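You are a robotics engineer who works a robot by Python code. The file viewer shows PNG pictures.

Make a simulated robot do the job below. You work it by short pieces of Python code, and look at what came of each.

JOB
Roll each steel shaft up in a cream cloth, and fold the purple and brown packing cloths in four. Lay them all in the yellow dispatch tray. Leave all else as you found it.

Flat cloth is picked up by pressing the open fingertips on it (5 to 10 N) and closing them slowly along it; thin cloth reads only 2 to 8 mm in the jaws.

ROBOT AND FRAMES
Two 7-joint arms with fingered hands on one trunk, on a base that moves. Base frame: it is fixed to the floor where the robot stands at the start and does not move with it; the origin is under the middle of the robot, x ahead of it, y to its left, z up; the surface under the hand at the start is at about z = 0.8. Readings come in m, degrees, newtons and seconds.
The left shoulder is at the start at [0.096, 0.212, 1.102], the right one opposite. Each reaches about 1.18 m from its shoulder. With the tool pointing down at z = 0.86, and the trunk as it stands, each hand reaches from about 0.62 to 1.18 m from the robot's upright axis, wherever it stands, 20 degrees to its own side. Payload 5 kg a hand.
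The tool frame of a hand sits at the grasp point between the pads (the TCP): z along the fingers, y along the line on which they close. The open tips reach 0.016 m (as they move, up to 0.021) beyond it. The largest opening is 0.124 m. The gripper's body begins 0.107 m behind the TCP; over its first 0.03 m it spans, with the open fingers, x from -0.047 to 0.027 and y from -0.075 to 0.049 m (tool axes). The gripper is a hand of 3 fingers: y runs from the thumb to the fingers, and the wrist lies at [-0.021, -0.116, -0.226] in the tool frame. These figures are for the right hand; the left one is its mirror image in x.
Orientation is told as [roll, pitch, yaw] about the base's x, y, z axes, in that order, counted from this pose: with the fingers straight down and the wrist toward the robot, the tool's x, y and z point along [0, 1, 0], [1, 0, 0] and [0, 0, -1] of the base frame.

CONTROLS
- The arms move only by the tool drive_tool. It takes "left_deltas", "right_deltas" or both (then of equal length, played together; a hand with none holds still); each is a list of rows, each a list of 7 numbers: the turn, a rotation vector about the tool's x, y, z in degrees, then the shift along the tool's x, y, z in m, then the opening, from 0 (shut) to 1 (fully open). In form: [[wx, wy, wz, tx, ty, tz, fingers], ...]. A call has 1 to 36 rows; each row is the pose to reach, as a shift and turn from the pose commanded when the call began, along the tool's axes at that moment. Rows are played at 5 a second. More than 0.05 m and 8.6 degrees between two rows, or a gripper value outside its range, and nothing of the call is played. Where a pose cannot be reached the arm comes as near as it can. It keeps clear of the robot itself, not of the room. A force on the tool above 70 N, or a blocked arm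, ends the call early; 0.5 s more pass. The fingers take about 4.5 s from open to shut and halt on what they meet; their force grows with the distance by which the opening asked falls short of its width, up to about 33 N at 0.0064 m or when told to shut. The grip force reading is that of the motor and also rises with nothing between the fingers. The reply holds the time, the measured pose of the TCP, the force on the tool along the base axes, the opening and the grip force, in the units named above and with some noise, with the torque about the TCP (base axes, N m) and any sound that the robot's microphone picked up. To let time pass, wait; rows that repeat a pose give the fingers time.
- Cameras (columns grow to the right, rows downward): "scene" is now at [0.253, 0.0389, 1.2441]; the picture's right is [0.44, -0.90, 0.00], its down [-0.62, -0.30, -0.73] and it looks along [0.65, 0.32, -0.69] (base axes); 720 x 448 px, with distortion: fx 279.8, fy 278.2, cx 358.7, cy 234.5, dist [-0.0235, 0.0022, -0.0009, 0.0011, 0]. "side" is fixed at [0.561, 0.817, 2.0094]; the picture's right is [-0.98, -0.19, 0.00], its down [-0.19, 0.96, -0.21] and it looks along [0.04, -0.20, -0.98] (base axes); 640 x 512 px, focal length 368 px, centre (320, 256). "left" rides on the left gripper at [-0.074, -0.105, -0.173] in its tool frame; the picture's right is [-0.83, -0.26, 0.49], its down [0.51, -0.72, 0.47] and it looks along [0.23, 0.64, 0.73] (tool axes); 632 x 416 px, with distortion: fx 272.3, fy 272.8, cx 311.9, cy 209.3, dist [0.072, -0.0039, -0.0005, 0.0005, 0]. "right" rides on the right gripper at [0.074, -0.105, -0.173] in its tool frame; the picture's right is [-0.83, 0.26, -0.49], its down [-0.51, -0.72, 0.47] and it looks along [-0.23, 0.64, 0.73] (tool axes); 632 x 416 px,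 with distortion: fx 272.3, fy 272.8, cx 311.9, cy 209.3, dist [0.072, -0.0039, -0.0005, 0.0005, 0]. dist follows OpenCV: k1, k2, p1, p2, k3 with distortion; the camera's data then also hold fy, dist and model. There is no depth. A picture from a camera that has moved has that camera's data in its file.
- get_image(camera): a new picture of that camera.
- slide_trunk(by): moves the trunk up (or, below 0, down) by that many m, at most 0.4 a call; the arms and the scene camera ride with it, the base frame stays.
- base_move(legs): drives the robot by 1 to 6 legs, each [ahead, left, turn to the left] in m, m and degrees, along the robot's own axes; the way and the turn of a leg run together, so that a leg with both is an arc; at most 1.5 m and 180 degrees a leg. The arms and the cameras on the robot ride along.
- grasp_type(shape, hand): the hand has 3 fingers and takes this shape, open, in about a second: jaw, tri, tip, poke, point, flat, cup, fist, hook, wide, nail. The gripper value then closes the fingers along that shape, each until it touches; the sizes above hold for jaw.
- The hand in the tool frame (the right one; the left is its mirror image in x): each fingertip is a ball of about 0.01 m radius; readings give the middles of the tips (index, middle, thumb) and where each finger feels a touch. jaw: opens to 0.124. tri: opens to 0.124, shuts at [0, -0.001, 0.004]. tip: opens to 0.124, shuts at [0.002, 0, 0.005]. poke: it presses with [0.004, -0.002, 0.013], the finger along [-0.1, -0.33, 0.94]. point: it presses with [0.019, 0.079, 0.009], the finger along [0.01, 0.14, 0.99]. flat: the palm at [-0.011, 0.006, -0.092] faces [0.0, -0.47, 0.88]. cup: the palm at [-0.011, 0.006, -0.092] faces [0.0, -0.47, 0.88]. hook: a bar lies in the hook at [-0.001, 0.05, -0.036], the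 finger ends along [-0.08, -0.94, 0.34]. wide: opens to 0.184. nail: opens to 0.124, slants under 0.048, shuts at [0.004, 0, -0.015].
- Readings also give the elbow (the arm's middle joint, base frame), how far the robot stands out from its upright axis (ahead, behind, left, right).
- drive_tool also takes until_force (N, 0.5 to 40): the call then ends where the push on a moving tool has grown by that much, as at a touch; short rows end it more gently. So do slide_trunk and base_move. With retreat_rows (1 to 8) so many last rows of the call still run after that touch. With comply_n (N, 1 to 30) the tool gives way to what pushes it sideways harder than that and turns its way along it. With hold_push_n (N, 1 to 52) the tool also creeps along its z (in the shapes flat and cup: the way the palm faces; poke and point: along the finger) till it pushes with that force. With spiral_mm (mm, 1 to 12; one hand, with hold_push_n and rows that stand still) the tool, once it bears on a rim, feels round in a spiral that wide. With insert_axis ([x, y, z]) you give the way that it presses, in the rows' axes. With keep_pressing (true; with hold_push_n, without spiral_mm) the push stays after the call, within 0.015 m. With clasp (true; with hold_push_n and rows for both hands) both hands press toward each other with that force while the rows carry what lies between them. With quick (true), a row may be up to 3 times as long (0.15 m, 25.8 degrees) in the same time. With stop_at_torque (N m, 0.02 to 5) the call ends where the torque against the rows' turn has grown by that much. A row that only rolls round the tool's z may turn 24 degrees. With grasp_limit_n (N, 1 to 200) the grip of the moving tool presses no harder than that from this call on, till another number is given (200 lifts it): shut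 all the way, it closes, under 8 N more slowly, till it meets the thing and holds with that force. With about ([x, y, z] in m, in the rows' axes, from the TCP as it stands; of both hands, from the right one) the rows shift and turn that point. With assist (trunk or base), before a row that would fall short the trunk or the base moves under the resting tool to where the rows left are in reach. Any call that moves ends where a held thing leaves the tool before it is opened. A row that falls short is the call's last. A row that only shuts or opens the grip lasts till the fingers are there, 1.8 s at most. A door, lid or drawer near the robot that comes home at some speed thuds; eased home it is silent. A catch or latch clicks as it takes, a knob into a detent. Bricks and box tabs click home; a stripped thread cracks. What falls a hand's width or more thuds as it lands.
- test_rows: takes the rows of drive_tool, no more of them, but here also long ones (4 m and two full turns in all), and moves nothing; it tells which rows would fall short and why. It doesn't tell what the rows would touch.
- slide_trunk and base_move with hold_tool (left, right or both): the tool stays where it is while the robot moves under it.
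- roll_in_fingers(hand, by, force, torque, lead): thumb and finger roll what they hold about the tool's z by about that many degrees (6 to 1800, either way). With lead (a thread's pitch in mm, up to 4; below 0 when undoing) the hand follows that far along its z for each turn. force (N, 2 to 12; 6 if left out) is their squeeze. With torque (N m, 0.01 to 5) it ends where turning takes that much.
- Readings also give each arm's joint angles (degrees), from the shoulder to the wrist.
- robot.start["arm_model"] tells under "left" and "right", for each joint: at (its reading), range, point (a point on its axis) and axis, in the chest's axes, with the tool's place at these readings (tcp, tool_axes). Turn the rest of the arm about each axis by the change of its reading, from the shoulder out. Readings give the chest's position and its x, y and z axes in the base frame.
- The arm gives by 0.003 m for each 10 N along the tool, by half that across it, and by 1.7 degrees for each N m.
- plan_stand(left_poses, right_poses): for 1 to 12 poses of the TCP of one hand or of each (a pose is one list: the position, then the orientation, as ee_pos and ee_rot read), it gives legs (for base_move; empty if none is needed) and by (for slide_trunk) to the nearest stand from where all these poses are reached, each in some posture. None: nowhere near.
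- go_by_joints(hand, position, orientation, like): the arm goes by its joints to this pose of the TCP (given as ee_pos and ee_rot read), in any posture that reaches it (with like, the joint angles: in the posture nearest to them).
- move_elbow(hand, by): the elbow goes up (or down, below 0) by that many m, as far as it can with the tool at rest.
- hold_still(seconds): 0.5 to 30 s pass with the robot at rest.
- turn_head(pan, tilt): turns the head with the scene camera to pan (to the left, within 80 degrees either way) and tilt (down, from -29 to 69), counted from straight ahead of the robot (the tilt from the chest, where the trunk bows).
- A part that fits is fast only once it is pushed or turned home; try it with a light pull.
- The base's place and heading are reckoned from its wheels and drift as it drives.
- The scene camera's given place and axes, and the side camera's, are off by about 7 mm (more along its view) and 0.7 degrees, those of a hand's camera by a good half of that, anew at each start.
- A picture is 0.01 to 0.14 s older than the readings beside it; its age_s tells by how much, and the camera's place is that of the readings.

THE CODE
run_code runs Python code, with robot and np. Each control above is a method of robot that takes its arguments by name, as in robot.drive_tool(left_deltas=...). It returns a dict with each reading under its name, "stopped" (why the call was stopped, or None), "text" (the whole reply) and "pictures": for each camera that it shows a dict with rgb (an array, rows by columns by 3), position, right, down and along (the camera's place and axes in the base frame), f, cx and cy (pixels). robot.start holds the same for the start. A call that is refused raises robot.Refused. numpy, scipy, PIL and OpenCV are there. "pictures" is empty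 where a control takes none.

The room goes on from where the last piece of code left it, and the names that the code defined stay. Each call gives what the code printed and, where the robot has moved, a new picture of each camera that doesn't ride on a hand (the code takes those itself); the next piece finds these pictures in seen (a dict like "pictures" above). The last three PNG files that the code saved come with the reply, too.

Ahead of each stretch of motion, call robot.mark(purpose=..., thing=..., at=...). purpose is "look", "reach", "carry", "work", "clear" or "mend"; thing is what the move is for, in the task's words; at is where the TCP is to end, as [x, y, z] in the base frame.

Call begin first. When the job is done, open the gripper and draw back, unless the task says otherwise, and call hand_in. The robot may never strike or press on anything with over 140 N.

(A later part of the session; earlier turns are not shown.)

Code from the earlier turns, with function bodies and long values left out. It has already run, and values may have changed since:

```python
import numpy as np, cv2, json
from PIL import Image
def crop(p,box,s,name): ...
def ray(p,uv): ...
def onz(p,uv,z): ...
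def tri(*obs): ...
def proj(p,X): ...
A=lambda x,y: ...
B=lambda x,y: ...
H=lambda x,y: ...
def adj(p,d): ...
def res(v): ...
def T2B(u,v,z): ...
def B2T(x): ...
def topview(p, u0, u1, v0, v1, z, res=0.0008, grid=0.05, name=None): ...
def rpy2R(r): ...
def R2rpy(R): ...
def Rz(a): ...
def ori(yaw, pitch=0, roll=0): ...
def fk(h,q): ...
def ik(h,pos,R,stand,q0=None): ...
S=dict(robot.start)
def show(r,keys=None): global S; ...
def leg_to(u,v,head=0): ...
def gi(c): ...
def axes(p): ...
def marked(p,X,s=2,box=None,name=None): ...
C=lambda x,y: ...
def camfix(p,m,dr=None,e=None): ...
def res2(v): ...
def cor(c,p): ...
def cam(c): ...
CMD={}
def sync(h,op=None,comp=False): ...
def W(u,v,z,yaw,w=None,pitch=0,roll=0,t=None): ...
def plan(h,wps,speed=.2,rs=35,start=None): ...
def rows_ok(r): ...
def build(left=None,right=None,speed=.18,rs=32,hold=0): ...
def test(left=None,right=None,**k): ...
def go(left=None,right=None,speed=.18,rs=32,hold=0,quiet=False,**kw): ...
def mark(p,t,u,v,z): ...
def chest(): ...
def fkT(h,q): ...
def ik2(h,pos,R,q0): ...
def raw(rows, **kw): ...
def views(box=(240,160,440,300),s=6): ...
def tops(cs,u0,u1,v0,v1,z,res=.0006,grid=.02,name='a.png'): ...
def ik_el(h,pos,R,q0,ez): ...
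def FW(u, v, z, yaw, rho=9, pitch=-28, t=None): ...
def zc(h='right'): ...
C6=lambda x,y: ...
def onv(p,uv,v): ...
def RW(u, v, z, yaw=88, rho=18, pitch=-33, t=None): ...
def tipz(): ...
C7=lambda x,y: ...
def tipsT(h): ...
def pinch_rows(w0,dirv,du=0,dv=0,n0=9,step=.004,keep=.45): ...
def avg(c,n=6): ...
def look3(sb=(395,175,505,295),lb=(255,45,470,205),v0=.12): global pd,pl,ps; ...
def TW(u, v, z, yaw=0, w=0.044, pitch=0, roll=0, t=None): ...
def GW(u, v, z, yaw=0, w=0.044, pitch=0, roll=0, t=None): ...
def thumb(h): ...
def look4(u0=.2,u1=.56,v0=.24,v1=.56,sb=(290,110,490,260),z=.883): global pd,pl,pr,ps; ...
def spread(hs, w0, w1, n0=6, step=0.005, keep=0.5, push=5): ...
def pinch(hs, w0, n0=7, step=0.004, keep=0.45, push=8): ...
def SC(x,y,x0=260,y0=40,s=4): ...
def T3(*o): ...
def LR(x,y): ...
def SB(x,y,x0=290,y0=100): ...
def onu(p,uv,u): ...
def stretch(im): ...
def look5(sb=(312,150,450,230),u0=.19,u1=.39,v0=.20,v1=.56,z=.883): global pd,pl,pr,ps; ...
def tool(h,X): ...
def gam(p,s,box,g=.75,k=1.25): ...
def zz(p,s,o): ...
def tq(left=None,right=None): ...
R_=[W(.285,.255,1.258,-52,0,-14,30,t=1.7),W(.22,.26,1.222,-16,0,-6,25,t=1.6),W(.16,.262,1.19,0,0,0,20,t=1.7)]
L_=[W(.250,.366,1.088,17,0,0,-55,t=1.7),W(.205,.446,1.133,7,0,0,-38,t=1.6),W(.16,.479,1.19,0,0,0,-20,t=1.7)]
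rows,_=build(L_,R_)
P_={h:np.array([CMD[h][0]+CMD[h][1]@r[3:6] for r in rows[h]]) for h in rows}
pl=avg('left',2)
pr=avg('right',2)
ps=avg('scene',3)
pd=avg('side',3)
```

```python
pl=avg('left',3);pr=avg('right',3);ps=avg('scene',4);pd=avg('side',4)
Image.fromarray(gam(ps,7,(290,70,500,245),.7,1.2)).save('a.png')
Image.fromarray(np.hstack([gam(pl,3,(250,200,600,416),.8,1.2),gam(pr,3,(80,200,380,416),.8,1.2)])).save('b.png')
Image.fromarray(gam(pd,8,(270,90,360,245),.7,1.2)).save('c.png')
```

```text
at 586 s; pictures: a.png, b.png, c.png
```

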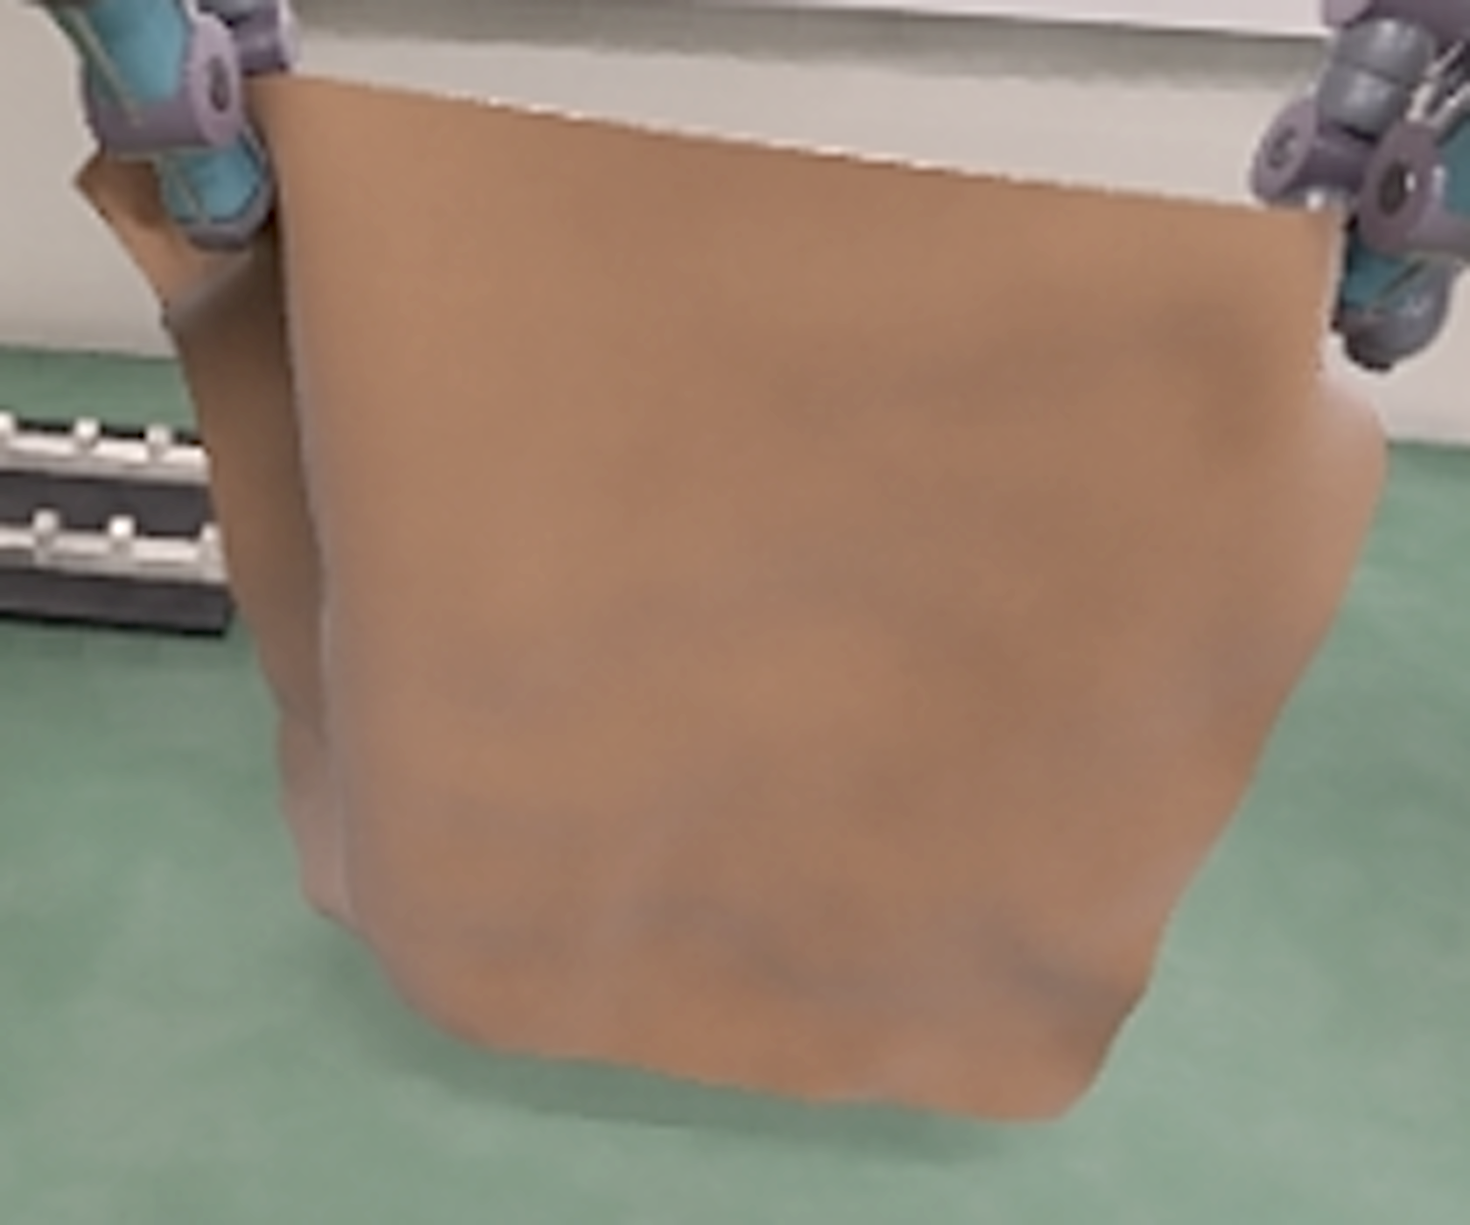

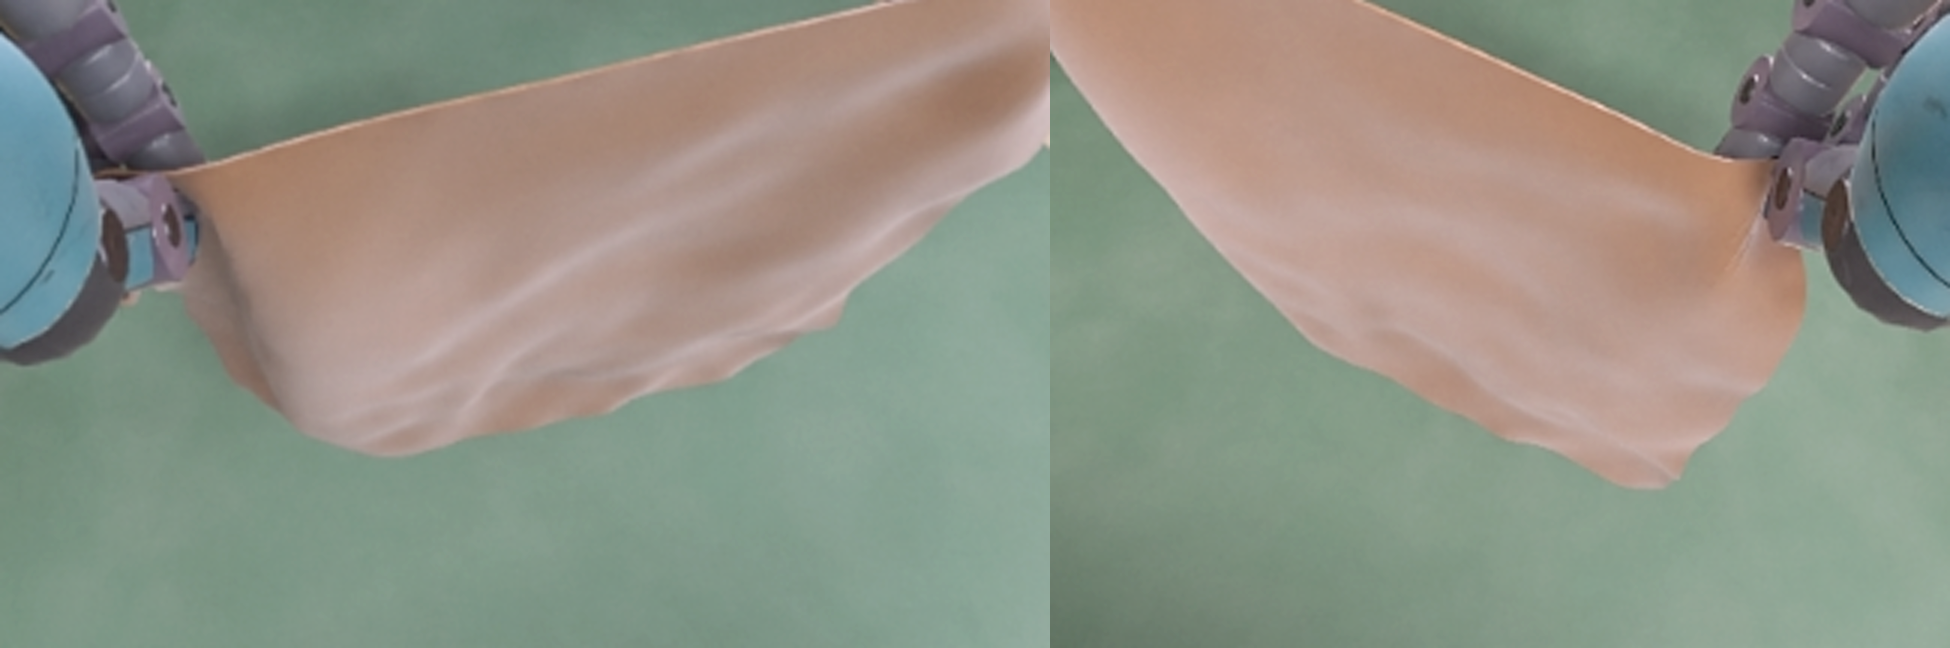

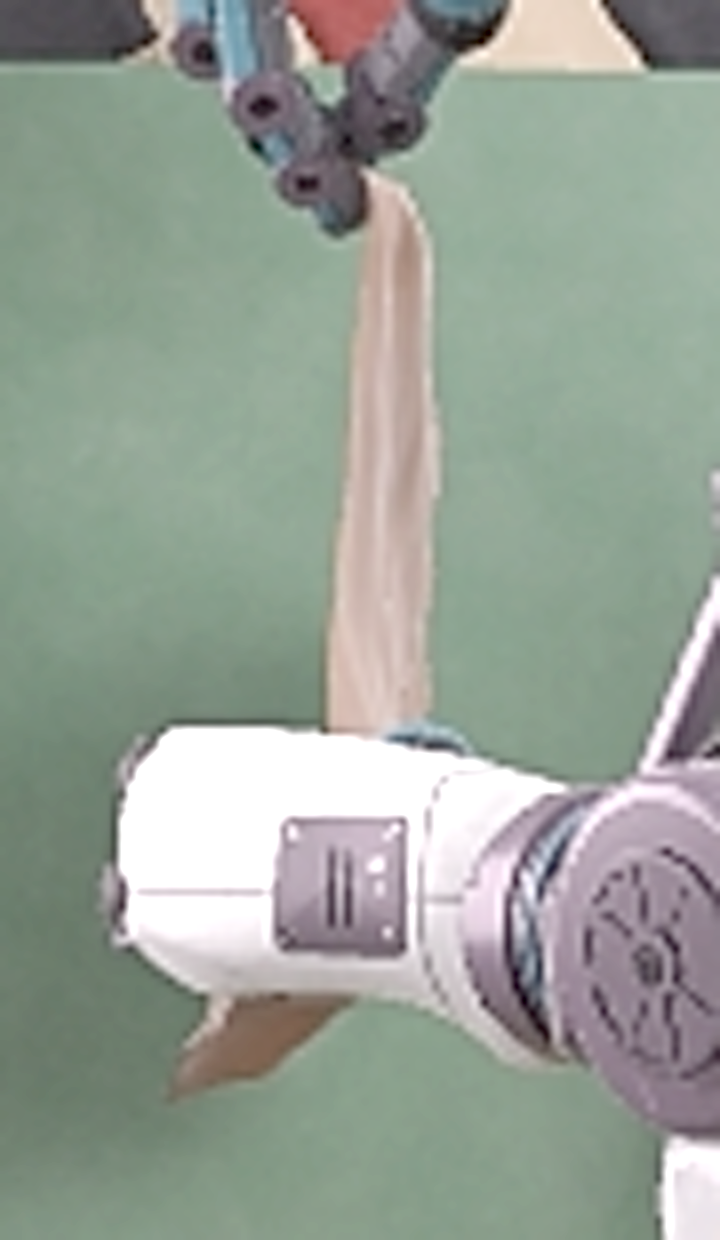

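```python
ss=zz(ps,7,(290,70));ll=zz(pl,3,(250,200));rr=zz(pr,3,(80,200));dd=zz(pd,8,(270,90))
T3(ss(303,897),dd(168,1103));T3(ss(1055,1118),rr(1665-1050,487),ll(835,322));T3(ss(820,1100),rr(1510-1050,440),ll(605,414));T3(ss(77,180),dd(215,1000))
path=[(.33,1.18,-2,20,1.3),(.475,1.165,-4,19,1.4),(.485,1.137,-6,18,.8),(.445,1.112,-11,17,.7),(.345,1.02,-24,14,1.3),(.236,.918,-35,10,1.5)]
L_=[W(u,.459,z+.001,0,0,p,-r,t=t) for u,z,p,r,t in path]
R_=[W(u,.243,z-.001,0,0,p,r,t=t) for u,z,p,r,t in path]
print(tq(L_,R_))
rows,_=build(L_,R_)
P_={h:np.array([CMD[h][0]+CMD[h][1]@r[3:6] for r in rows[h]]) for h in rows};print(np.round(np.linalg.norm(P_['left']-P_['right'],axis=1),3),B2T(CMD['right'][0]),B2T(CMD['left'][0]))
```

```text
[0.2224 0.4846 0.9333] [0.0037 0.0037]
[0.1229 0.2481 0.9843] [0.018  0.0051 0.0171]
[0.1269 0.3229 0.9582] [0.0019 0.0029 0.0038]
[0.1908 0.521  1.1794] [0.0019 0.0019]
35 every row is in reach
[0.219 0.218 0.217 0.217 0.216 0.216 0.216 0.216 0.216 0.216 0.216 0.216 0.216 0.216 0.216 0.216 0.216 0.216 0.216 0.216 0.216 0.216 0.216 0.216
 0.216 0.216 0.216 0.216 0.216 0.216 0.216 0.216 0.216 0.216 0.216] [0.1574 0.2559 1.1902] [0.16  0.476 1.19 ]
at 586 s; pictures: scene, side
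```

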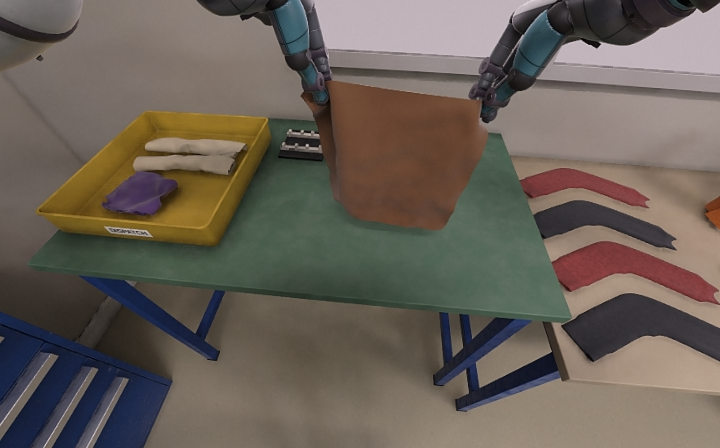

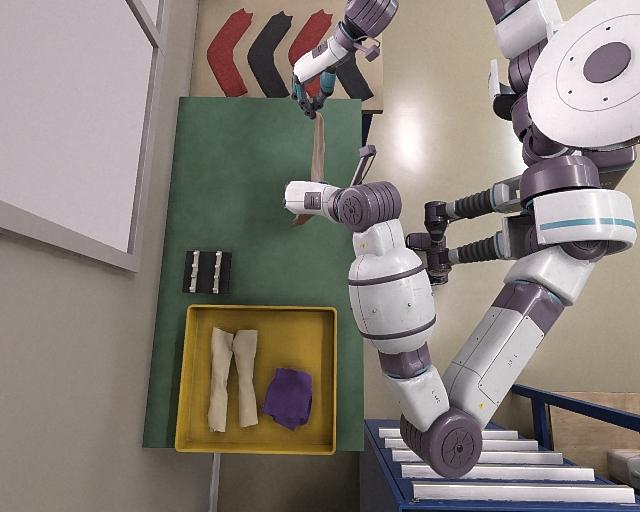

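```python
mark('work','brown packing cloth',.226,.243,.917)
def both(path,vl,vr):
    return [W(u,vl,z+.001,0,0,p,-r,t=t) for u,z,p,r,t in path],[W(u,vr,z-.001,0,0,p,r,t=t) for u,z,p,r,t in path]
L_,R_=both([(.22,1.187,-2,20,.9),(.43,1.17,-10,19,1.7),(.49,1.150,-15,18,1.2)],.459,.243)
go(left=L_,right=R_,quiet=True)
print(S['stopped'],S['left_ft_force'],S['right_ft_force'])
L_,R_=both([(.492,1.120,-17,18,.8),(.445,1.105,-20,17,.8),(.345,1.018,-27,14,1.4),(.226,.918,-35,10,1.7)],.459,.243)
go(left=L_,right=R_,hold=1)
print(tipsT('left'),tipsT('right'))
pl=avg('left',2);pr=avg('right',2);ps=avg('scene',3);pd=avg('side',3)
Image.fromarray(gam(ps,7,(290,110,510,260),.7,1.2)).save('a.png')
Image.fromarray(np.hstack([gam(pl,2.6,(250,60,632,416),.8,1.1),gam(pr,2.6,(0,60,382,416),.8,1.1)])).save('b.png')
Image.fromarray(np.hstack([stretch(topview(p,.18,.56,.16,.56,.883,.4/800,.02)) for p in(ps,pd)])).save('c.png')
```

```text
!! off right [-0.0012  0.0097 -0.0008] 1.6426809199458838
None [-0.1, -0.3, 0.0] [-0.3, 0.5, 0.1]
t 595.9 stopped: None
left T [0.224  0.4579 0.9225] rot [-10.4    -34.4      0.3798] F [-0.7, -0.5, 0.4] w 0.0002 gf 32.2 q [82.3, 50.8, -83.6, 130.8, -10.9, -70.9, 94.2] el [-0.1122  0.9446  1.0661]
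right T [0.2254 0.2355 0.918 ] rot [ 10.     -34.9      1.7798] F [0.1, 0.3, 0.2] w 0.0 gf 33.2 q [101.9, 61.0, -106.7, 131.3, -14.2, -62.2, 108.6] el [-0.1275 -0.2293  1.172 ]
   left joints allow a turn about the tool's z of [100.0, -110.0]
   right joints allow a turn about the tool's z of [90.0, -320.0]
!! off right [ 0.0007 -0.0075  0.001 ] 1.7826115357813774
[[0.234  0.4535 0.9255]
 [0.2349 0.4731 0.9217]
 [0.2215 0.4606 0.9196]] [[0.2314 0.2464 0.9194]
 [0.2343 0.2192 0.9178]
 [0.2293 0.2311 0.9217]]
at 596 s; pictures: scene, side, a.png, b.png, c.png
```

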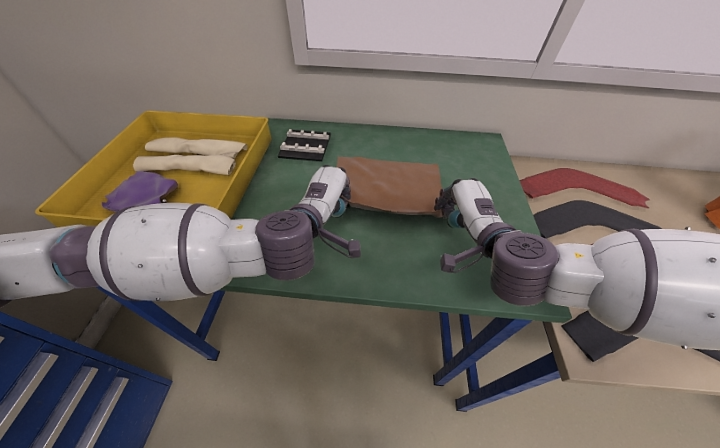

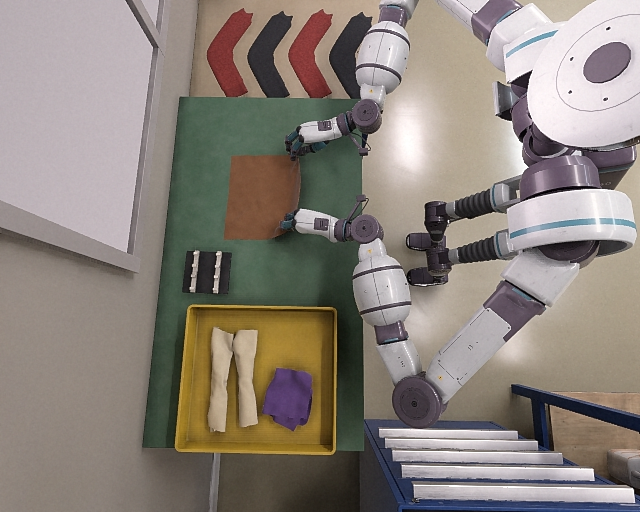

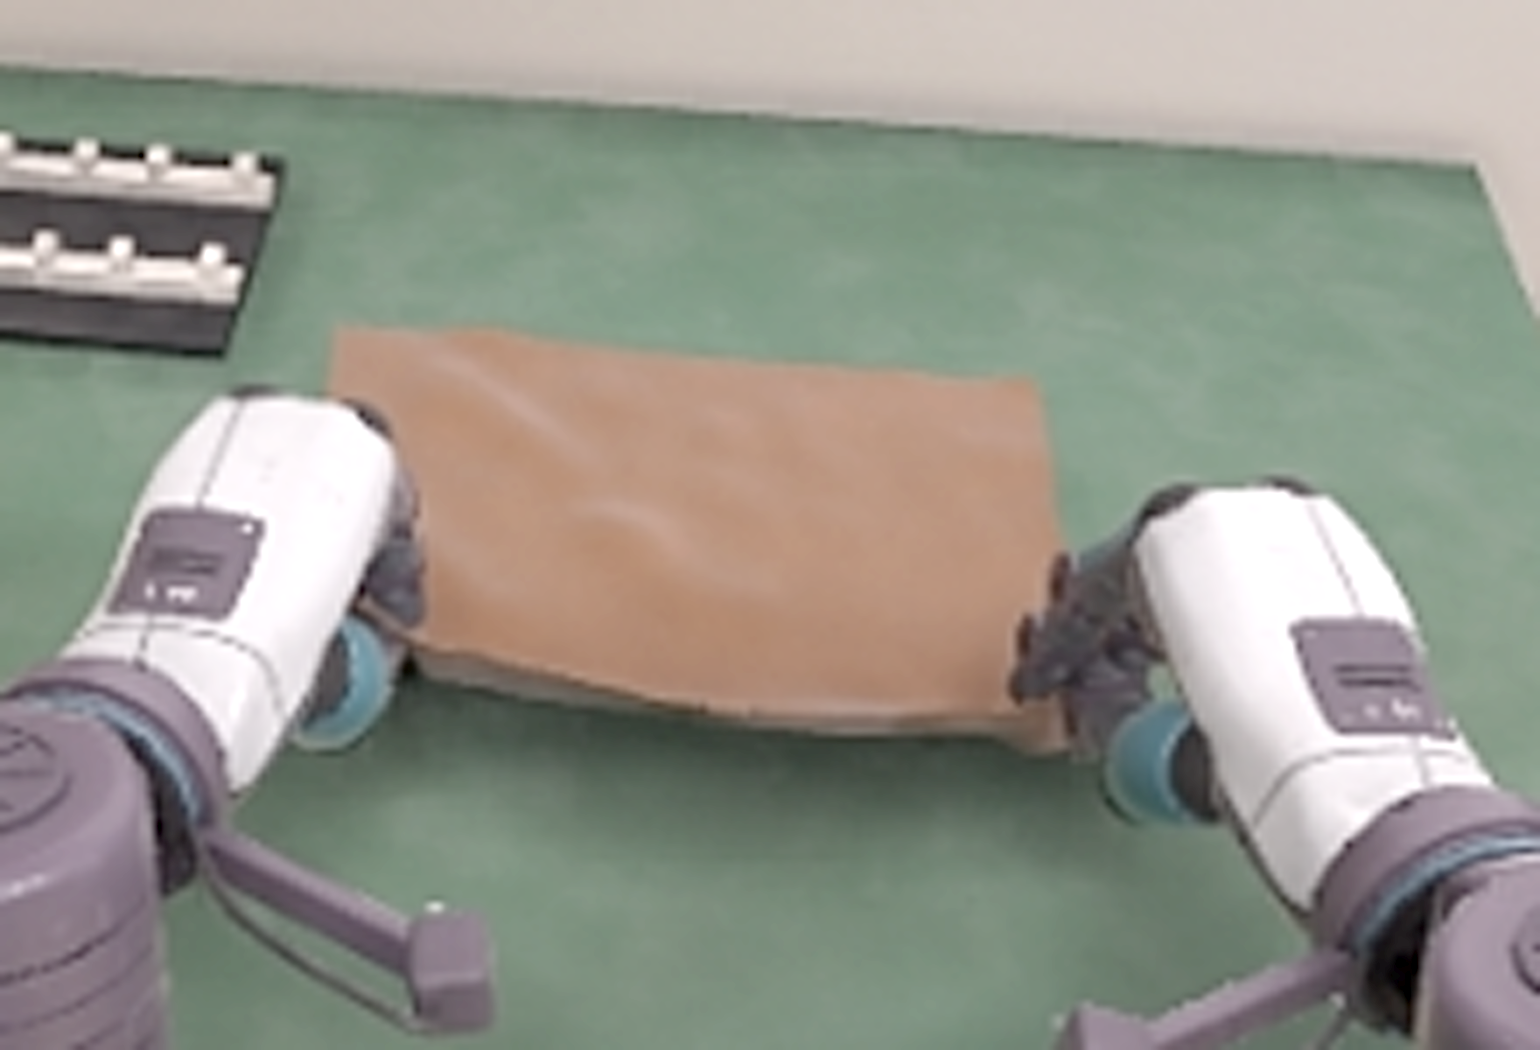

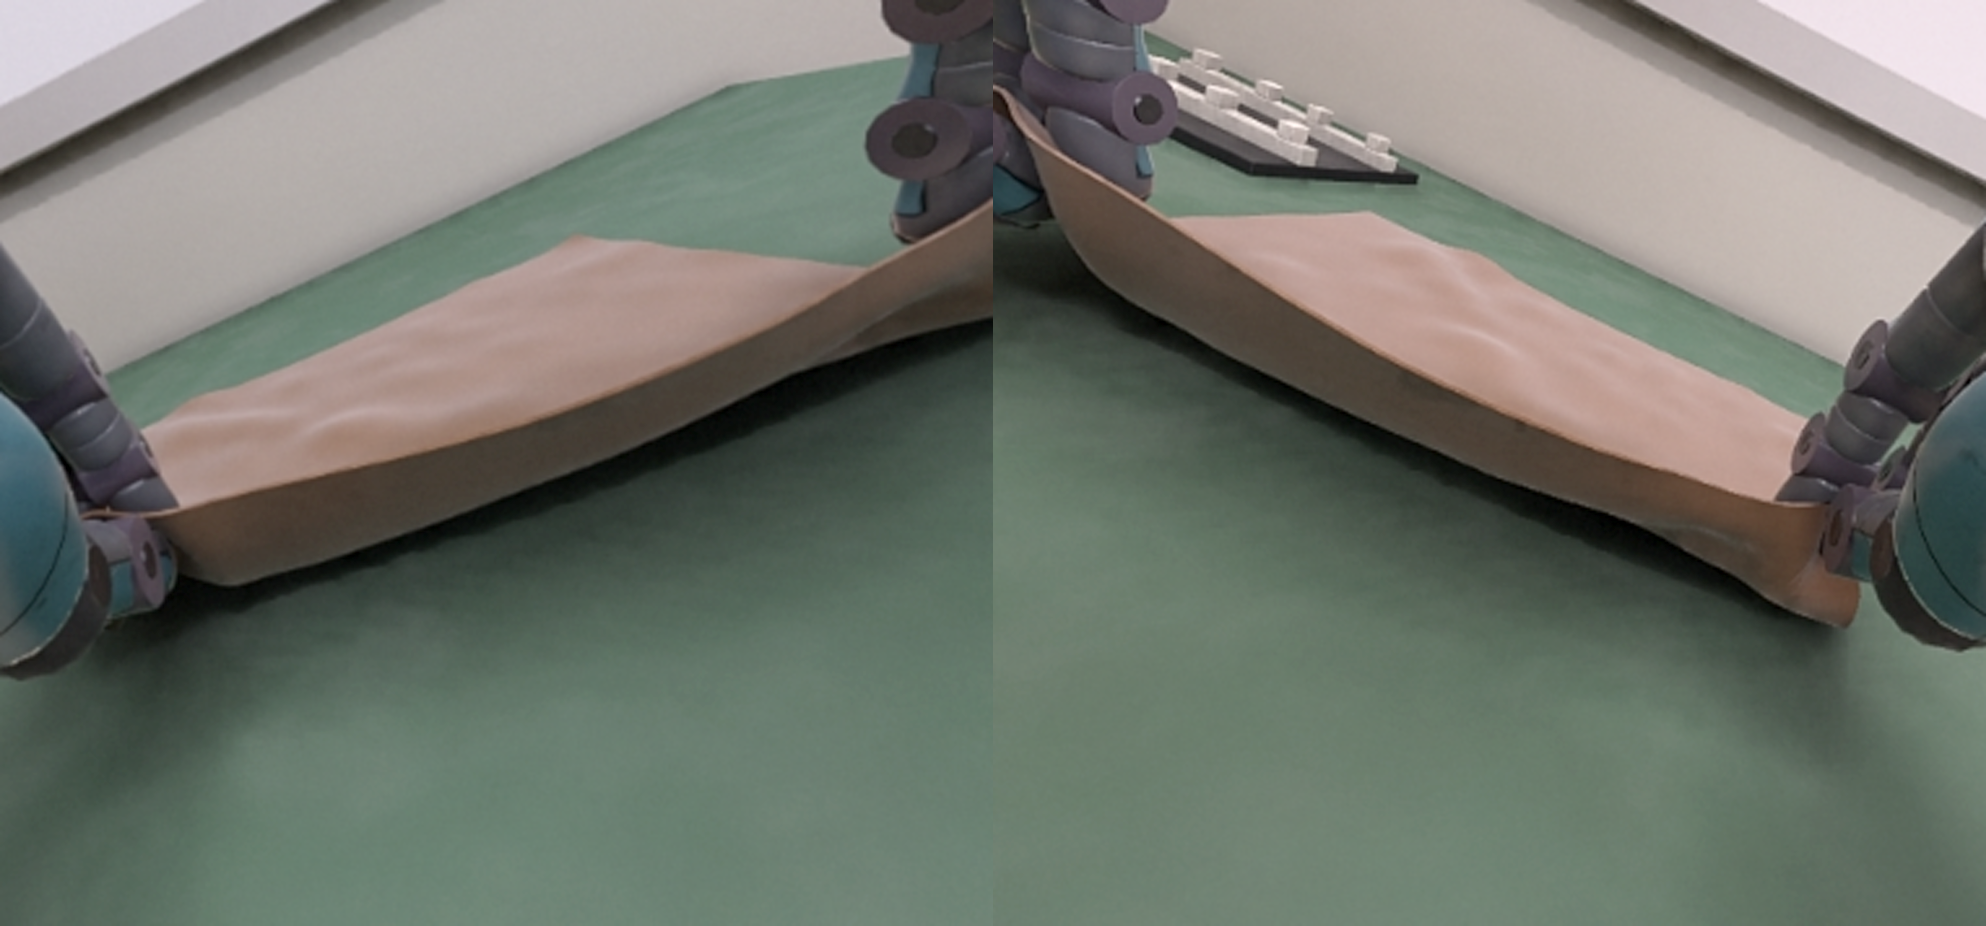

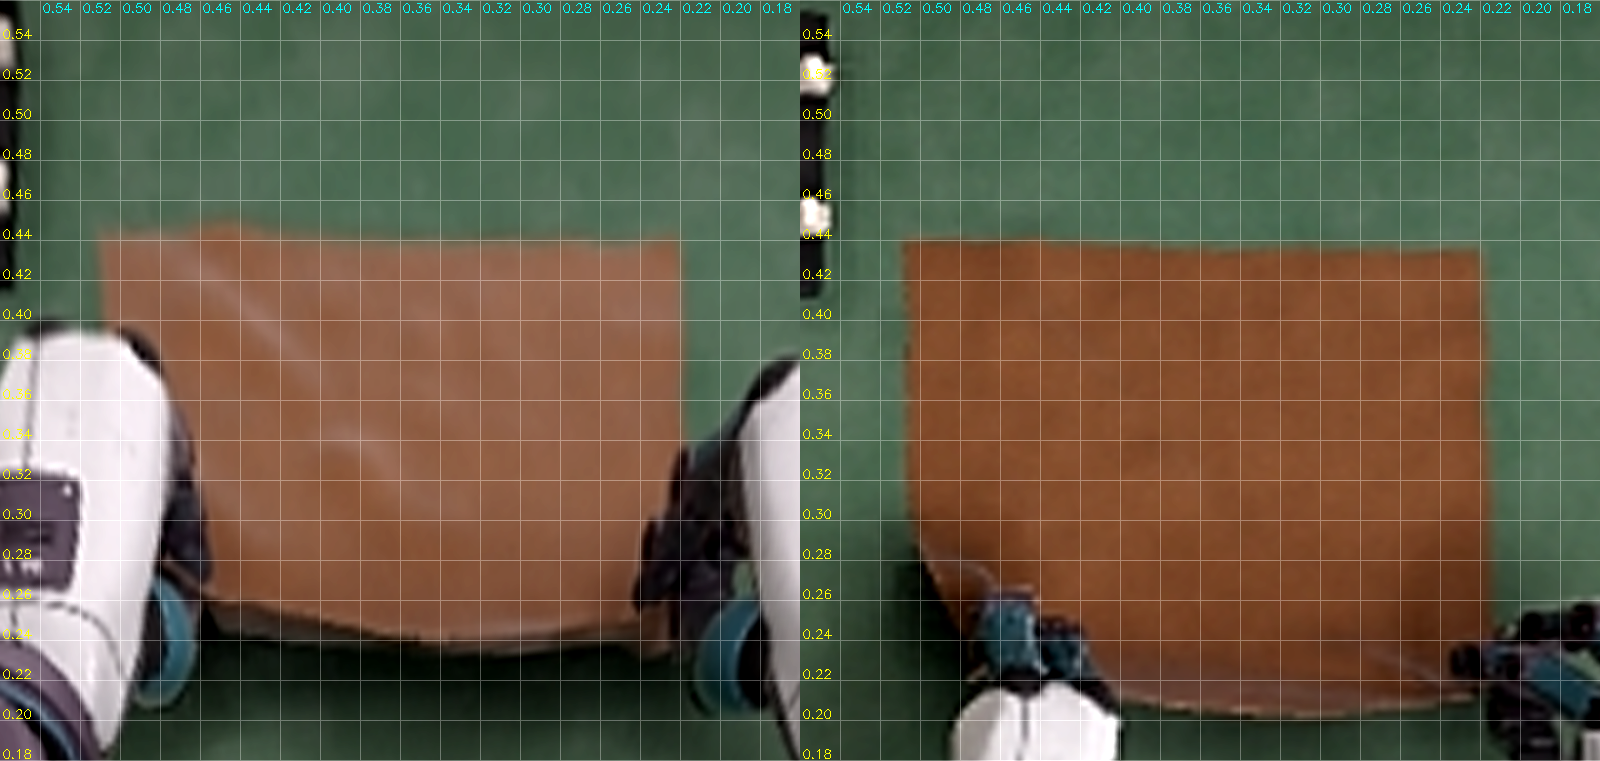

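```python
mark('clear','brown packing cloth',.19,.24,.93)
L_=[W(.206,.458,.909,0,0,-39,-6,t=.9),TW(.199,.459,.903,0,.03,-39,-6,t=1.3),TW(.172,.463,.908,0,.044,-34,-5,t=.9)]
R_=[W(.206,.238,.907,0,0,-39,6,t=.9),TW(.199,.237,.901,0,.03,-39,6,t=1.3),TW(.172,.233,.906,0,.044,-34,5,t=.9)]
print(tq(L_,R_))
go(left=L_,right=R_,hold=1)
print(tipsT('left'),tipsT('right'))
pl=avg('left',2);pr=avg('right',2);ps=avg('scene',3);pd=avg('side',3)
Image.fromarray(gam(ps,7,(290,110,510,260),.7,1.2)).save('a.png')
Image.fromarray(np.hstack([gam(pl,2.6,(250,60,632,416),.8,1.1),gam(pr,2.6,(0,60,382,416),.8,1.1)])).save('b.png')
Image.fromarray(np.hstack([stretch(topview(p,.12,.48,.16,.56,.883,.4/800,.02)) for p in(ps,pd)])).save('c.png')
```

```text
16 every row is in reach
t 600.0 stopped: None
left T [0.195  0.4622 0.9321] rot [ -5.2    -33.5     -0.1202] F [-0.8, -0.5, 0.5] w 0.041 gf 0.0 q [82.1, 50.0, -83.4, 135.2, -9.7, -79.8, 89.6] el [-0.1079  0.9397  1.0621]
right T [0.1975 0.2318 0.9262] rot [  5.     -33.9      1.4798] F [0.2, 0.4, -0.2] w 0.0421 gf 0.0 q [102.3, 60.5, -106.8, 136.1, -11.2, -71.2, 103.7] el [-0.124  -0.2266  1.1721]
   left joints allow a turn about the tool's z of [100.0, -100.0]
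   right joints allow a turn about the tool's z of [80.0, -80.0]
[[0.2239 0.4537 0.9454]
 [0.2248 0.4773 0.9439]
 [0.1703 0.4616 0.9108]] [[0.2261 0.2404 0.9407]
 [0.2283 0.2172 0.9391]
 [0.1718 0.2318 0.9042]]
at 600 s; pictures: scene, side, a.png, b.png, c.png
```

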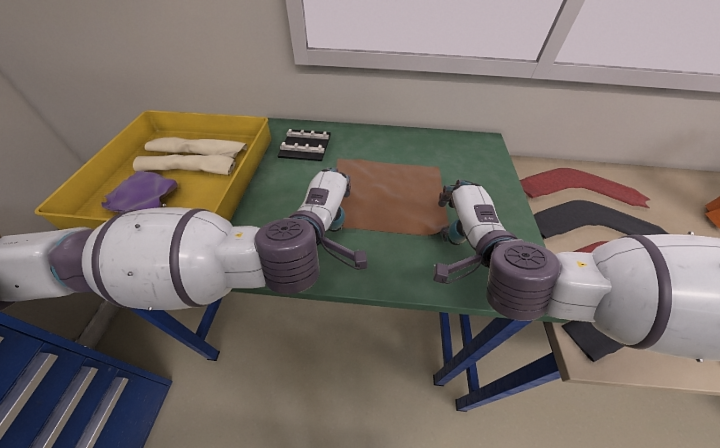

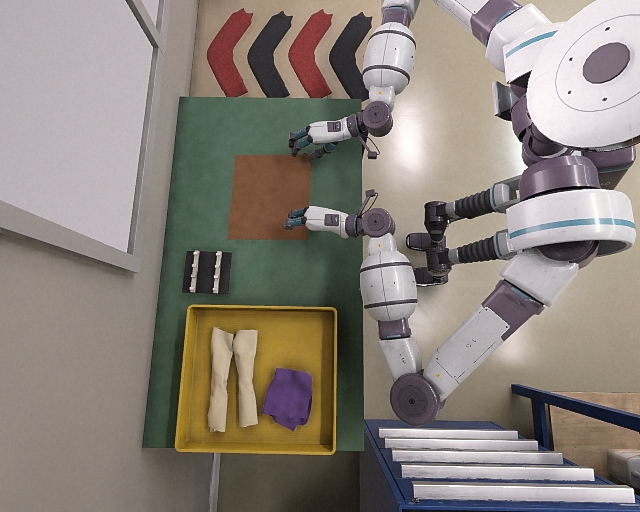

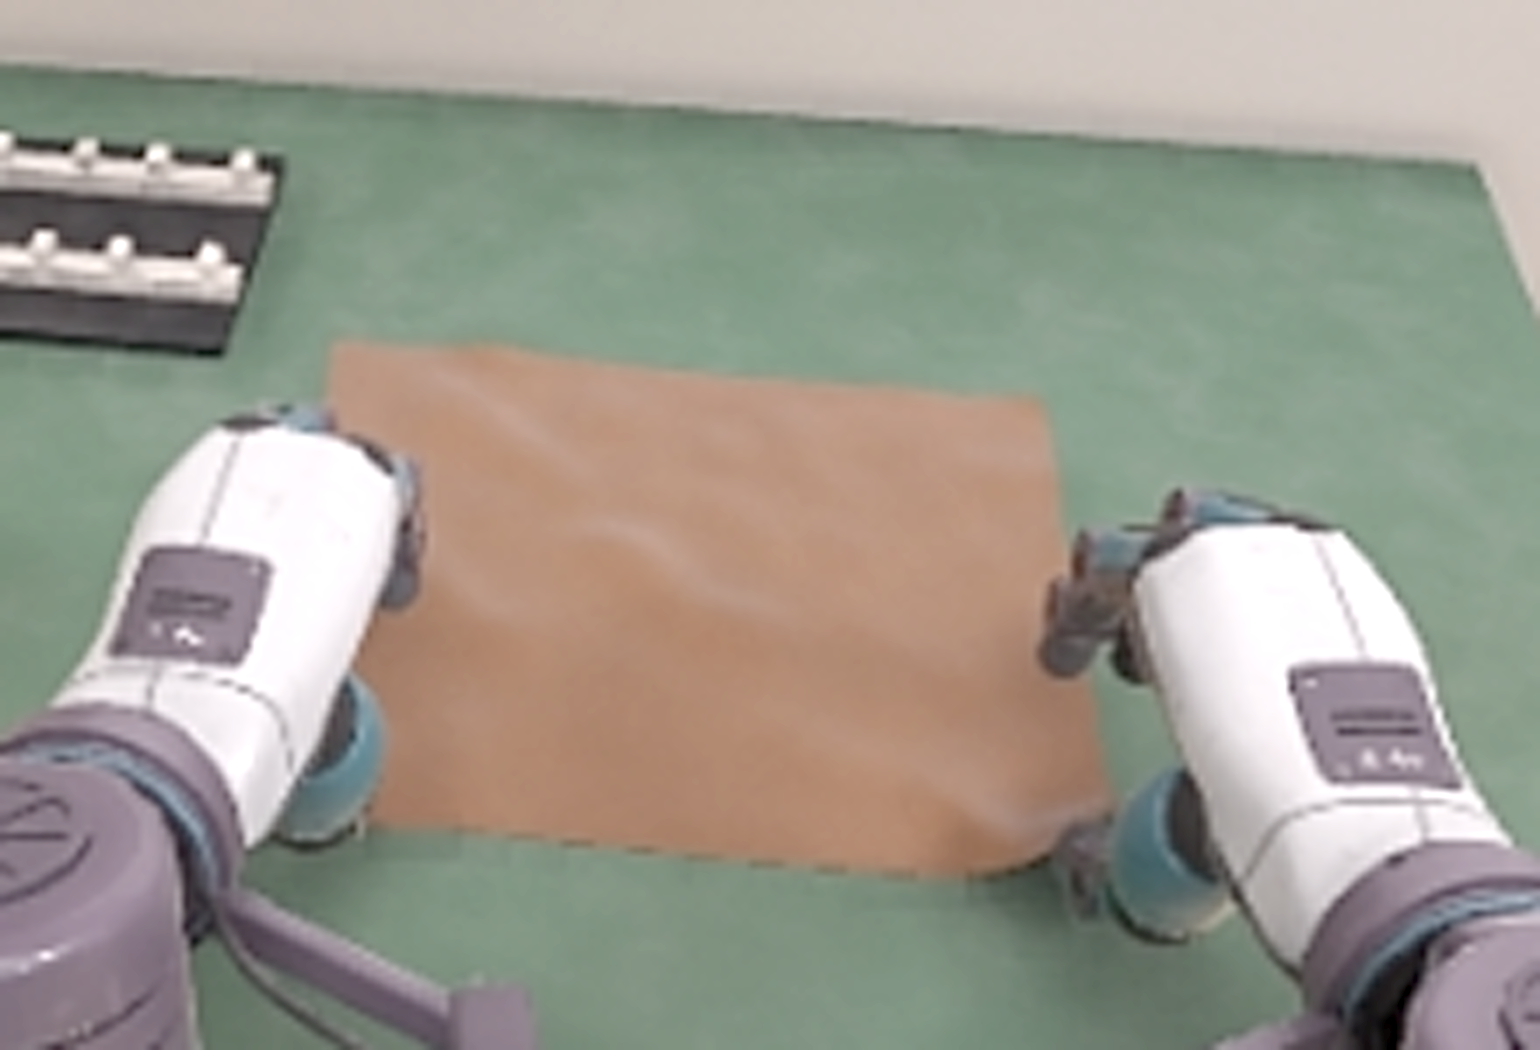

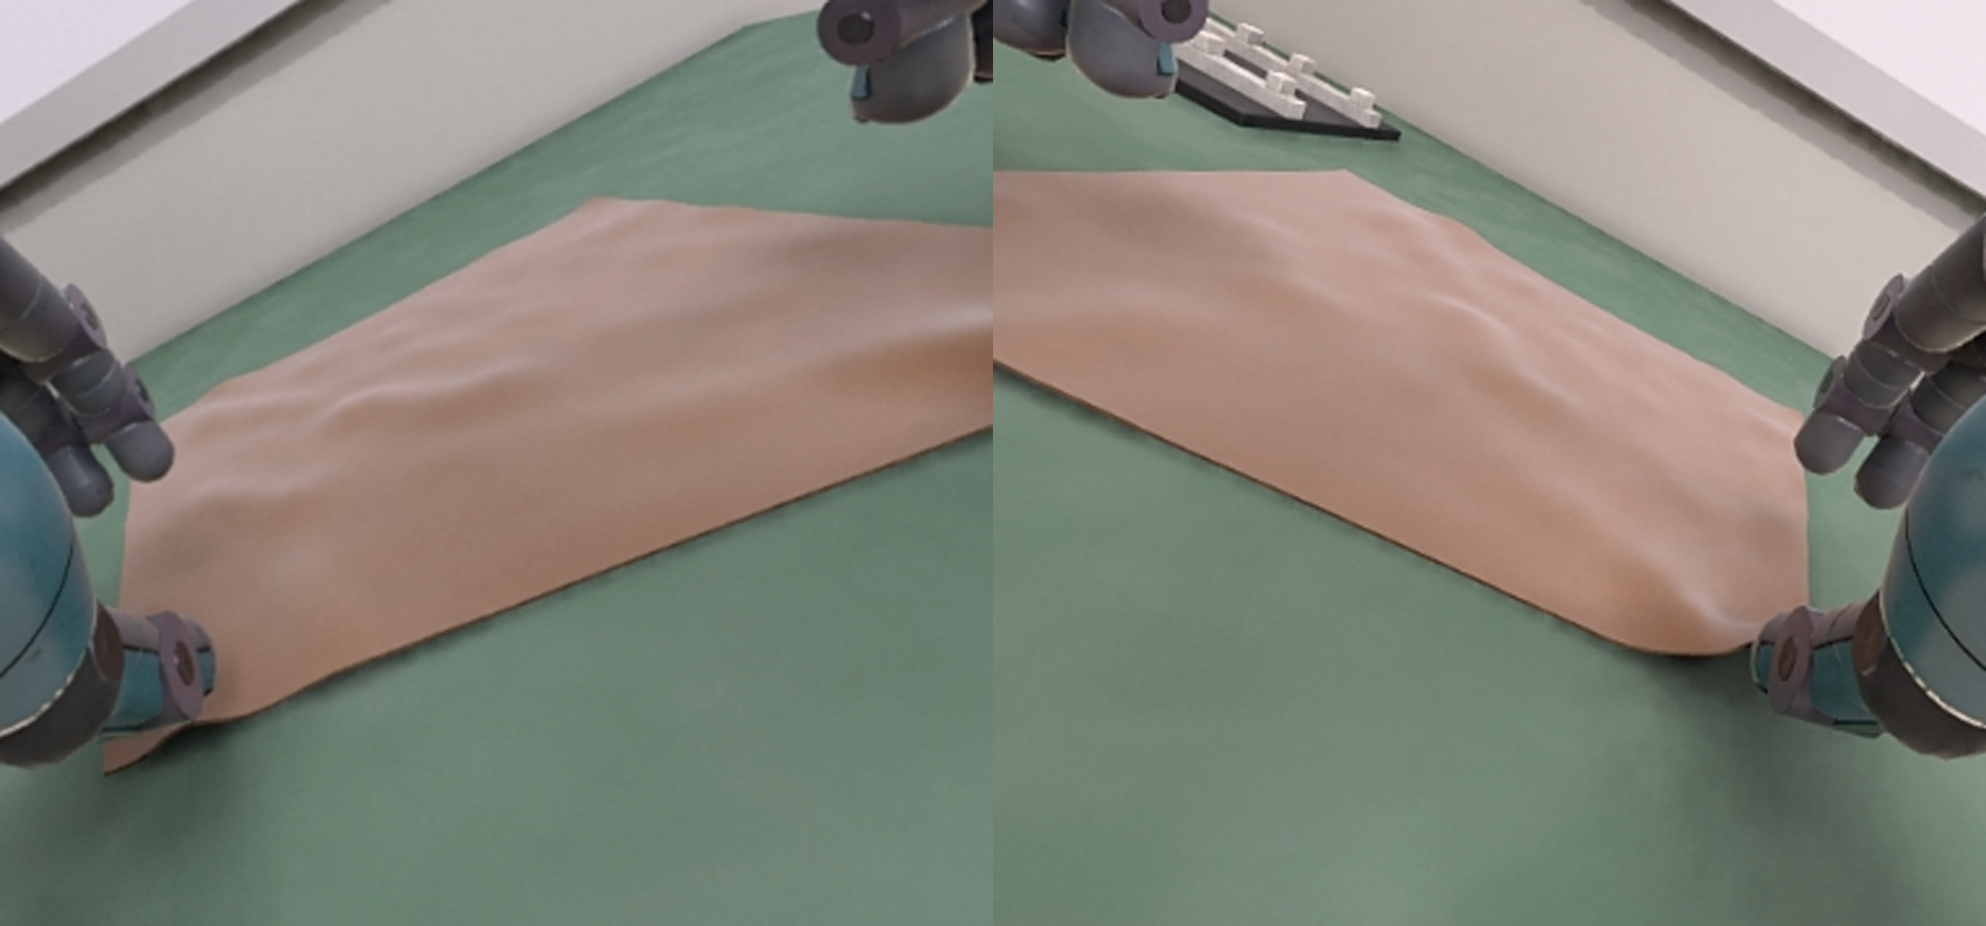

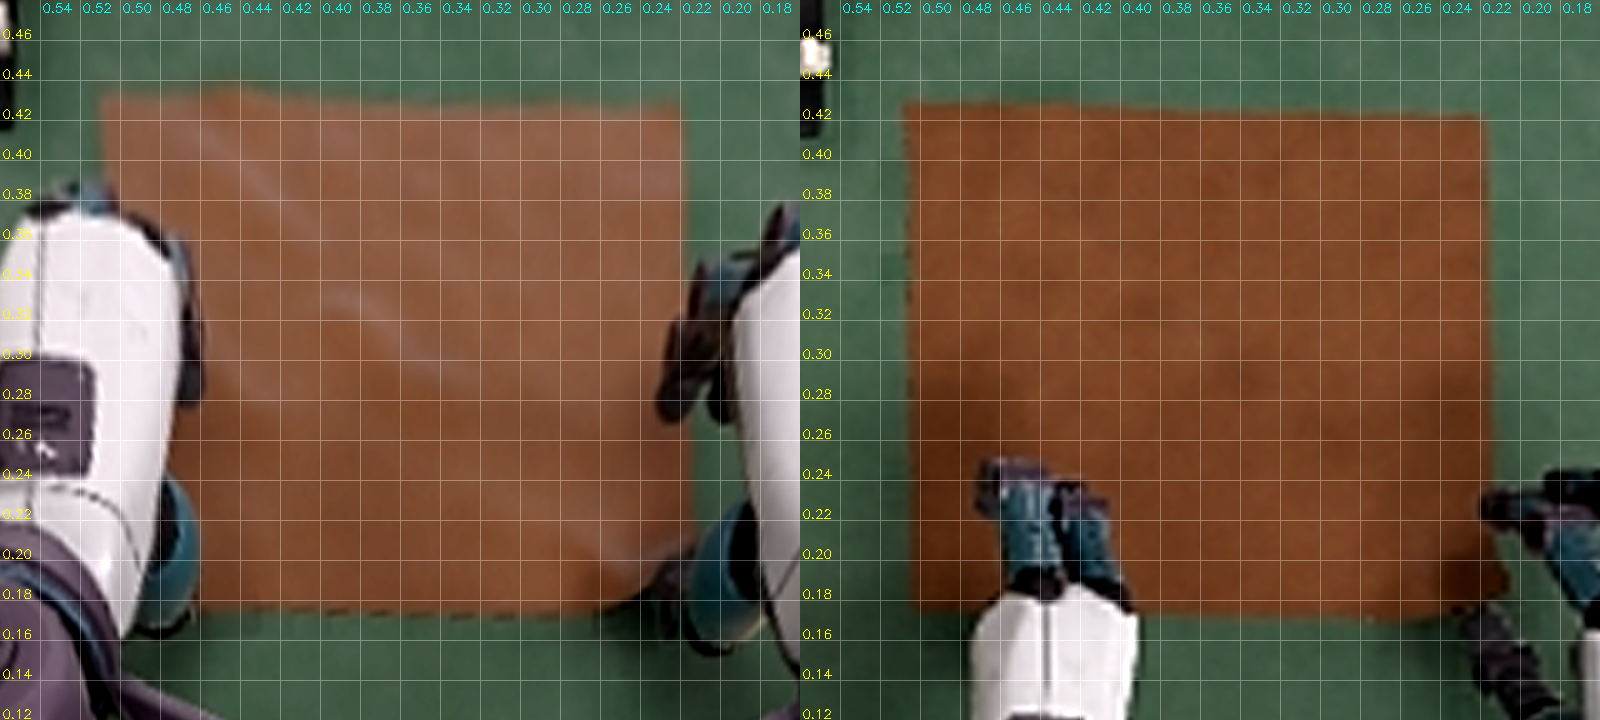

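```python
mark('reach','brown packing cloth',.297,.254,.896)
L_=[W(.195,.463,.955,0,.046,-28,-4,t=.7),W(.265,.468,.952,0,.048,-10,-1,t=1.0),W(.302,.469,.914,-1,.048,-1.5,0,t=.9)]
R_=[W(.183,.226,.948,0,.046,-28,4,t=.7),W(.262,.248,.955,-1,.048,-10,1,t=1.0),W(.297,.255,.912,-2,.048,-1.5,0,t=.9)]
print(tq(L_,R_))
go(left=L_,right=R_,hold=1)
print(tipsT('left'),tipsT('right'))
look5((290,130,490,250),.14,.46,.17,.55)
```

```text
13 every row is in reach
t 603.2 stopped: None
left T [0.2996 0.4677 0.9169] rot [-0.3    -1.1    -0.9202] F [0.4, -0.6, -0.3] w 0.0466 gf 0.0 q [95.1, 41.0, -77.0, 110.4, 39.7, -78.5, 68.1] el [-0.0263  0.8844  1.1158]
right T [0.2969 0.2568 0.9118] rot [ 0.1    -1.4    -0.5202] F [0.2, 0.4, -0.2] w 0.0464 gf 0.0 q [115.5, 46.0, -103.3, 112.3, 45.1, -66.4, 80.5] el [-0.0225 -0.1474  1.234 ]
   left joints allow a turn about the tool's z of [220.0, -110.0]
   right joints allow a turn about the tool's z of [110.0, -220.0]
[[0.3331 0.4596 0.9133]
 [0.3343 0.4832 0.913 ]
 [0.2657 0.4682 0.9124]] [[0.3307 0.2658 0.9077]
 [0.33   0.2411 0.9078]
 [0.2627 0.2571 0.9062]]
at 603 s; pictures: scene, side, a.png, b.png, c.png
```

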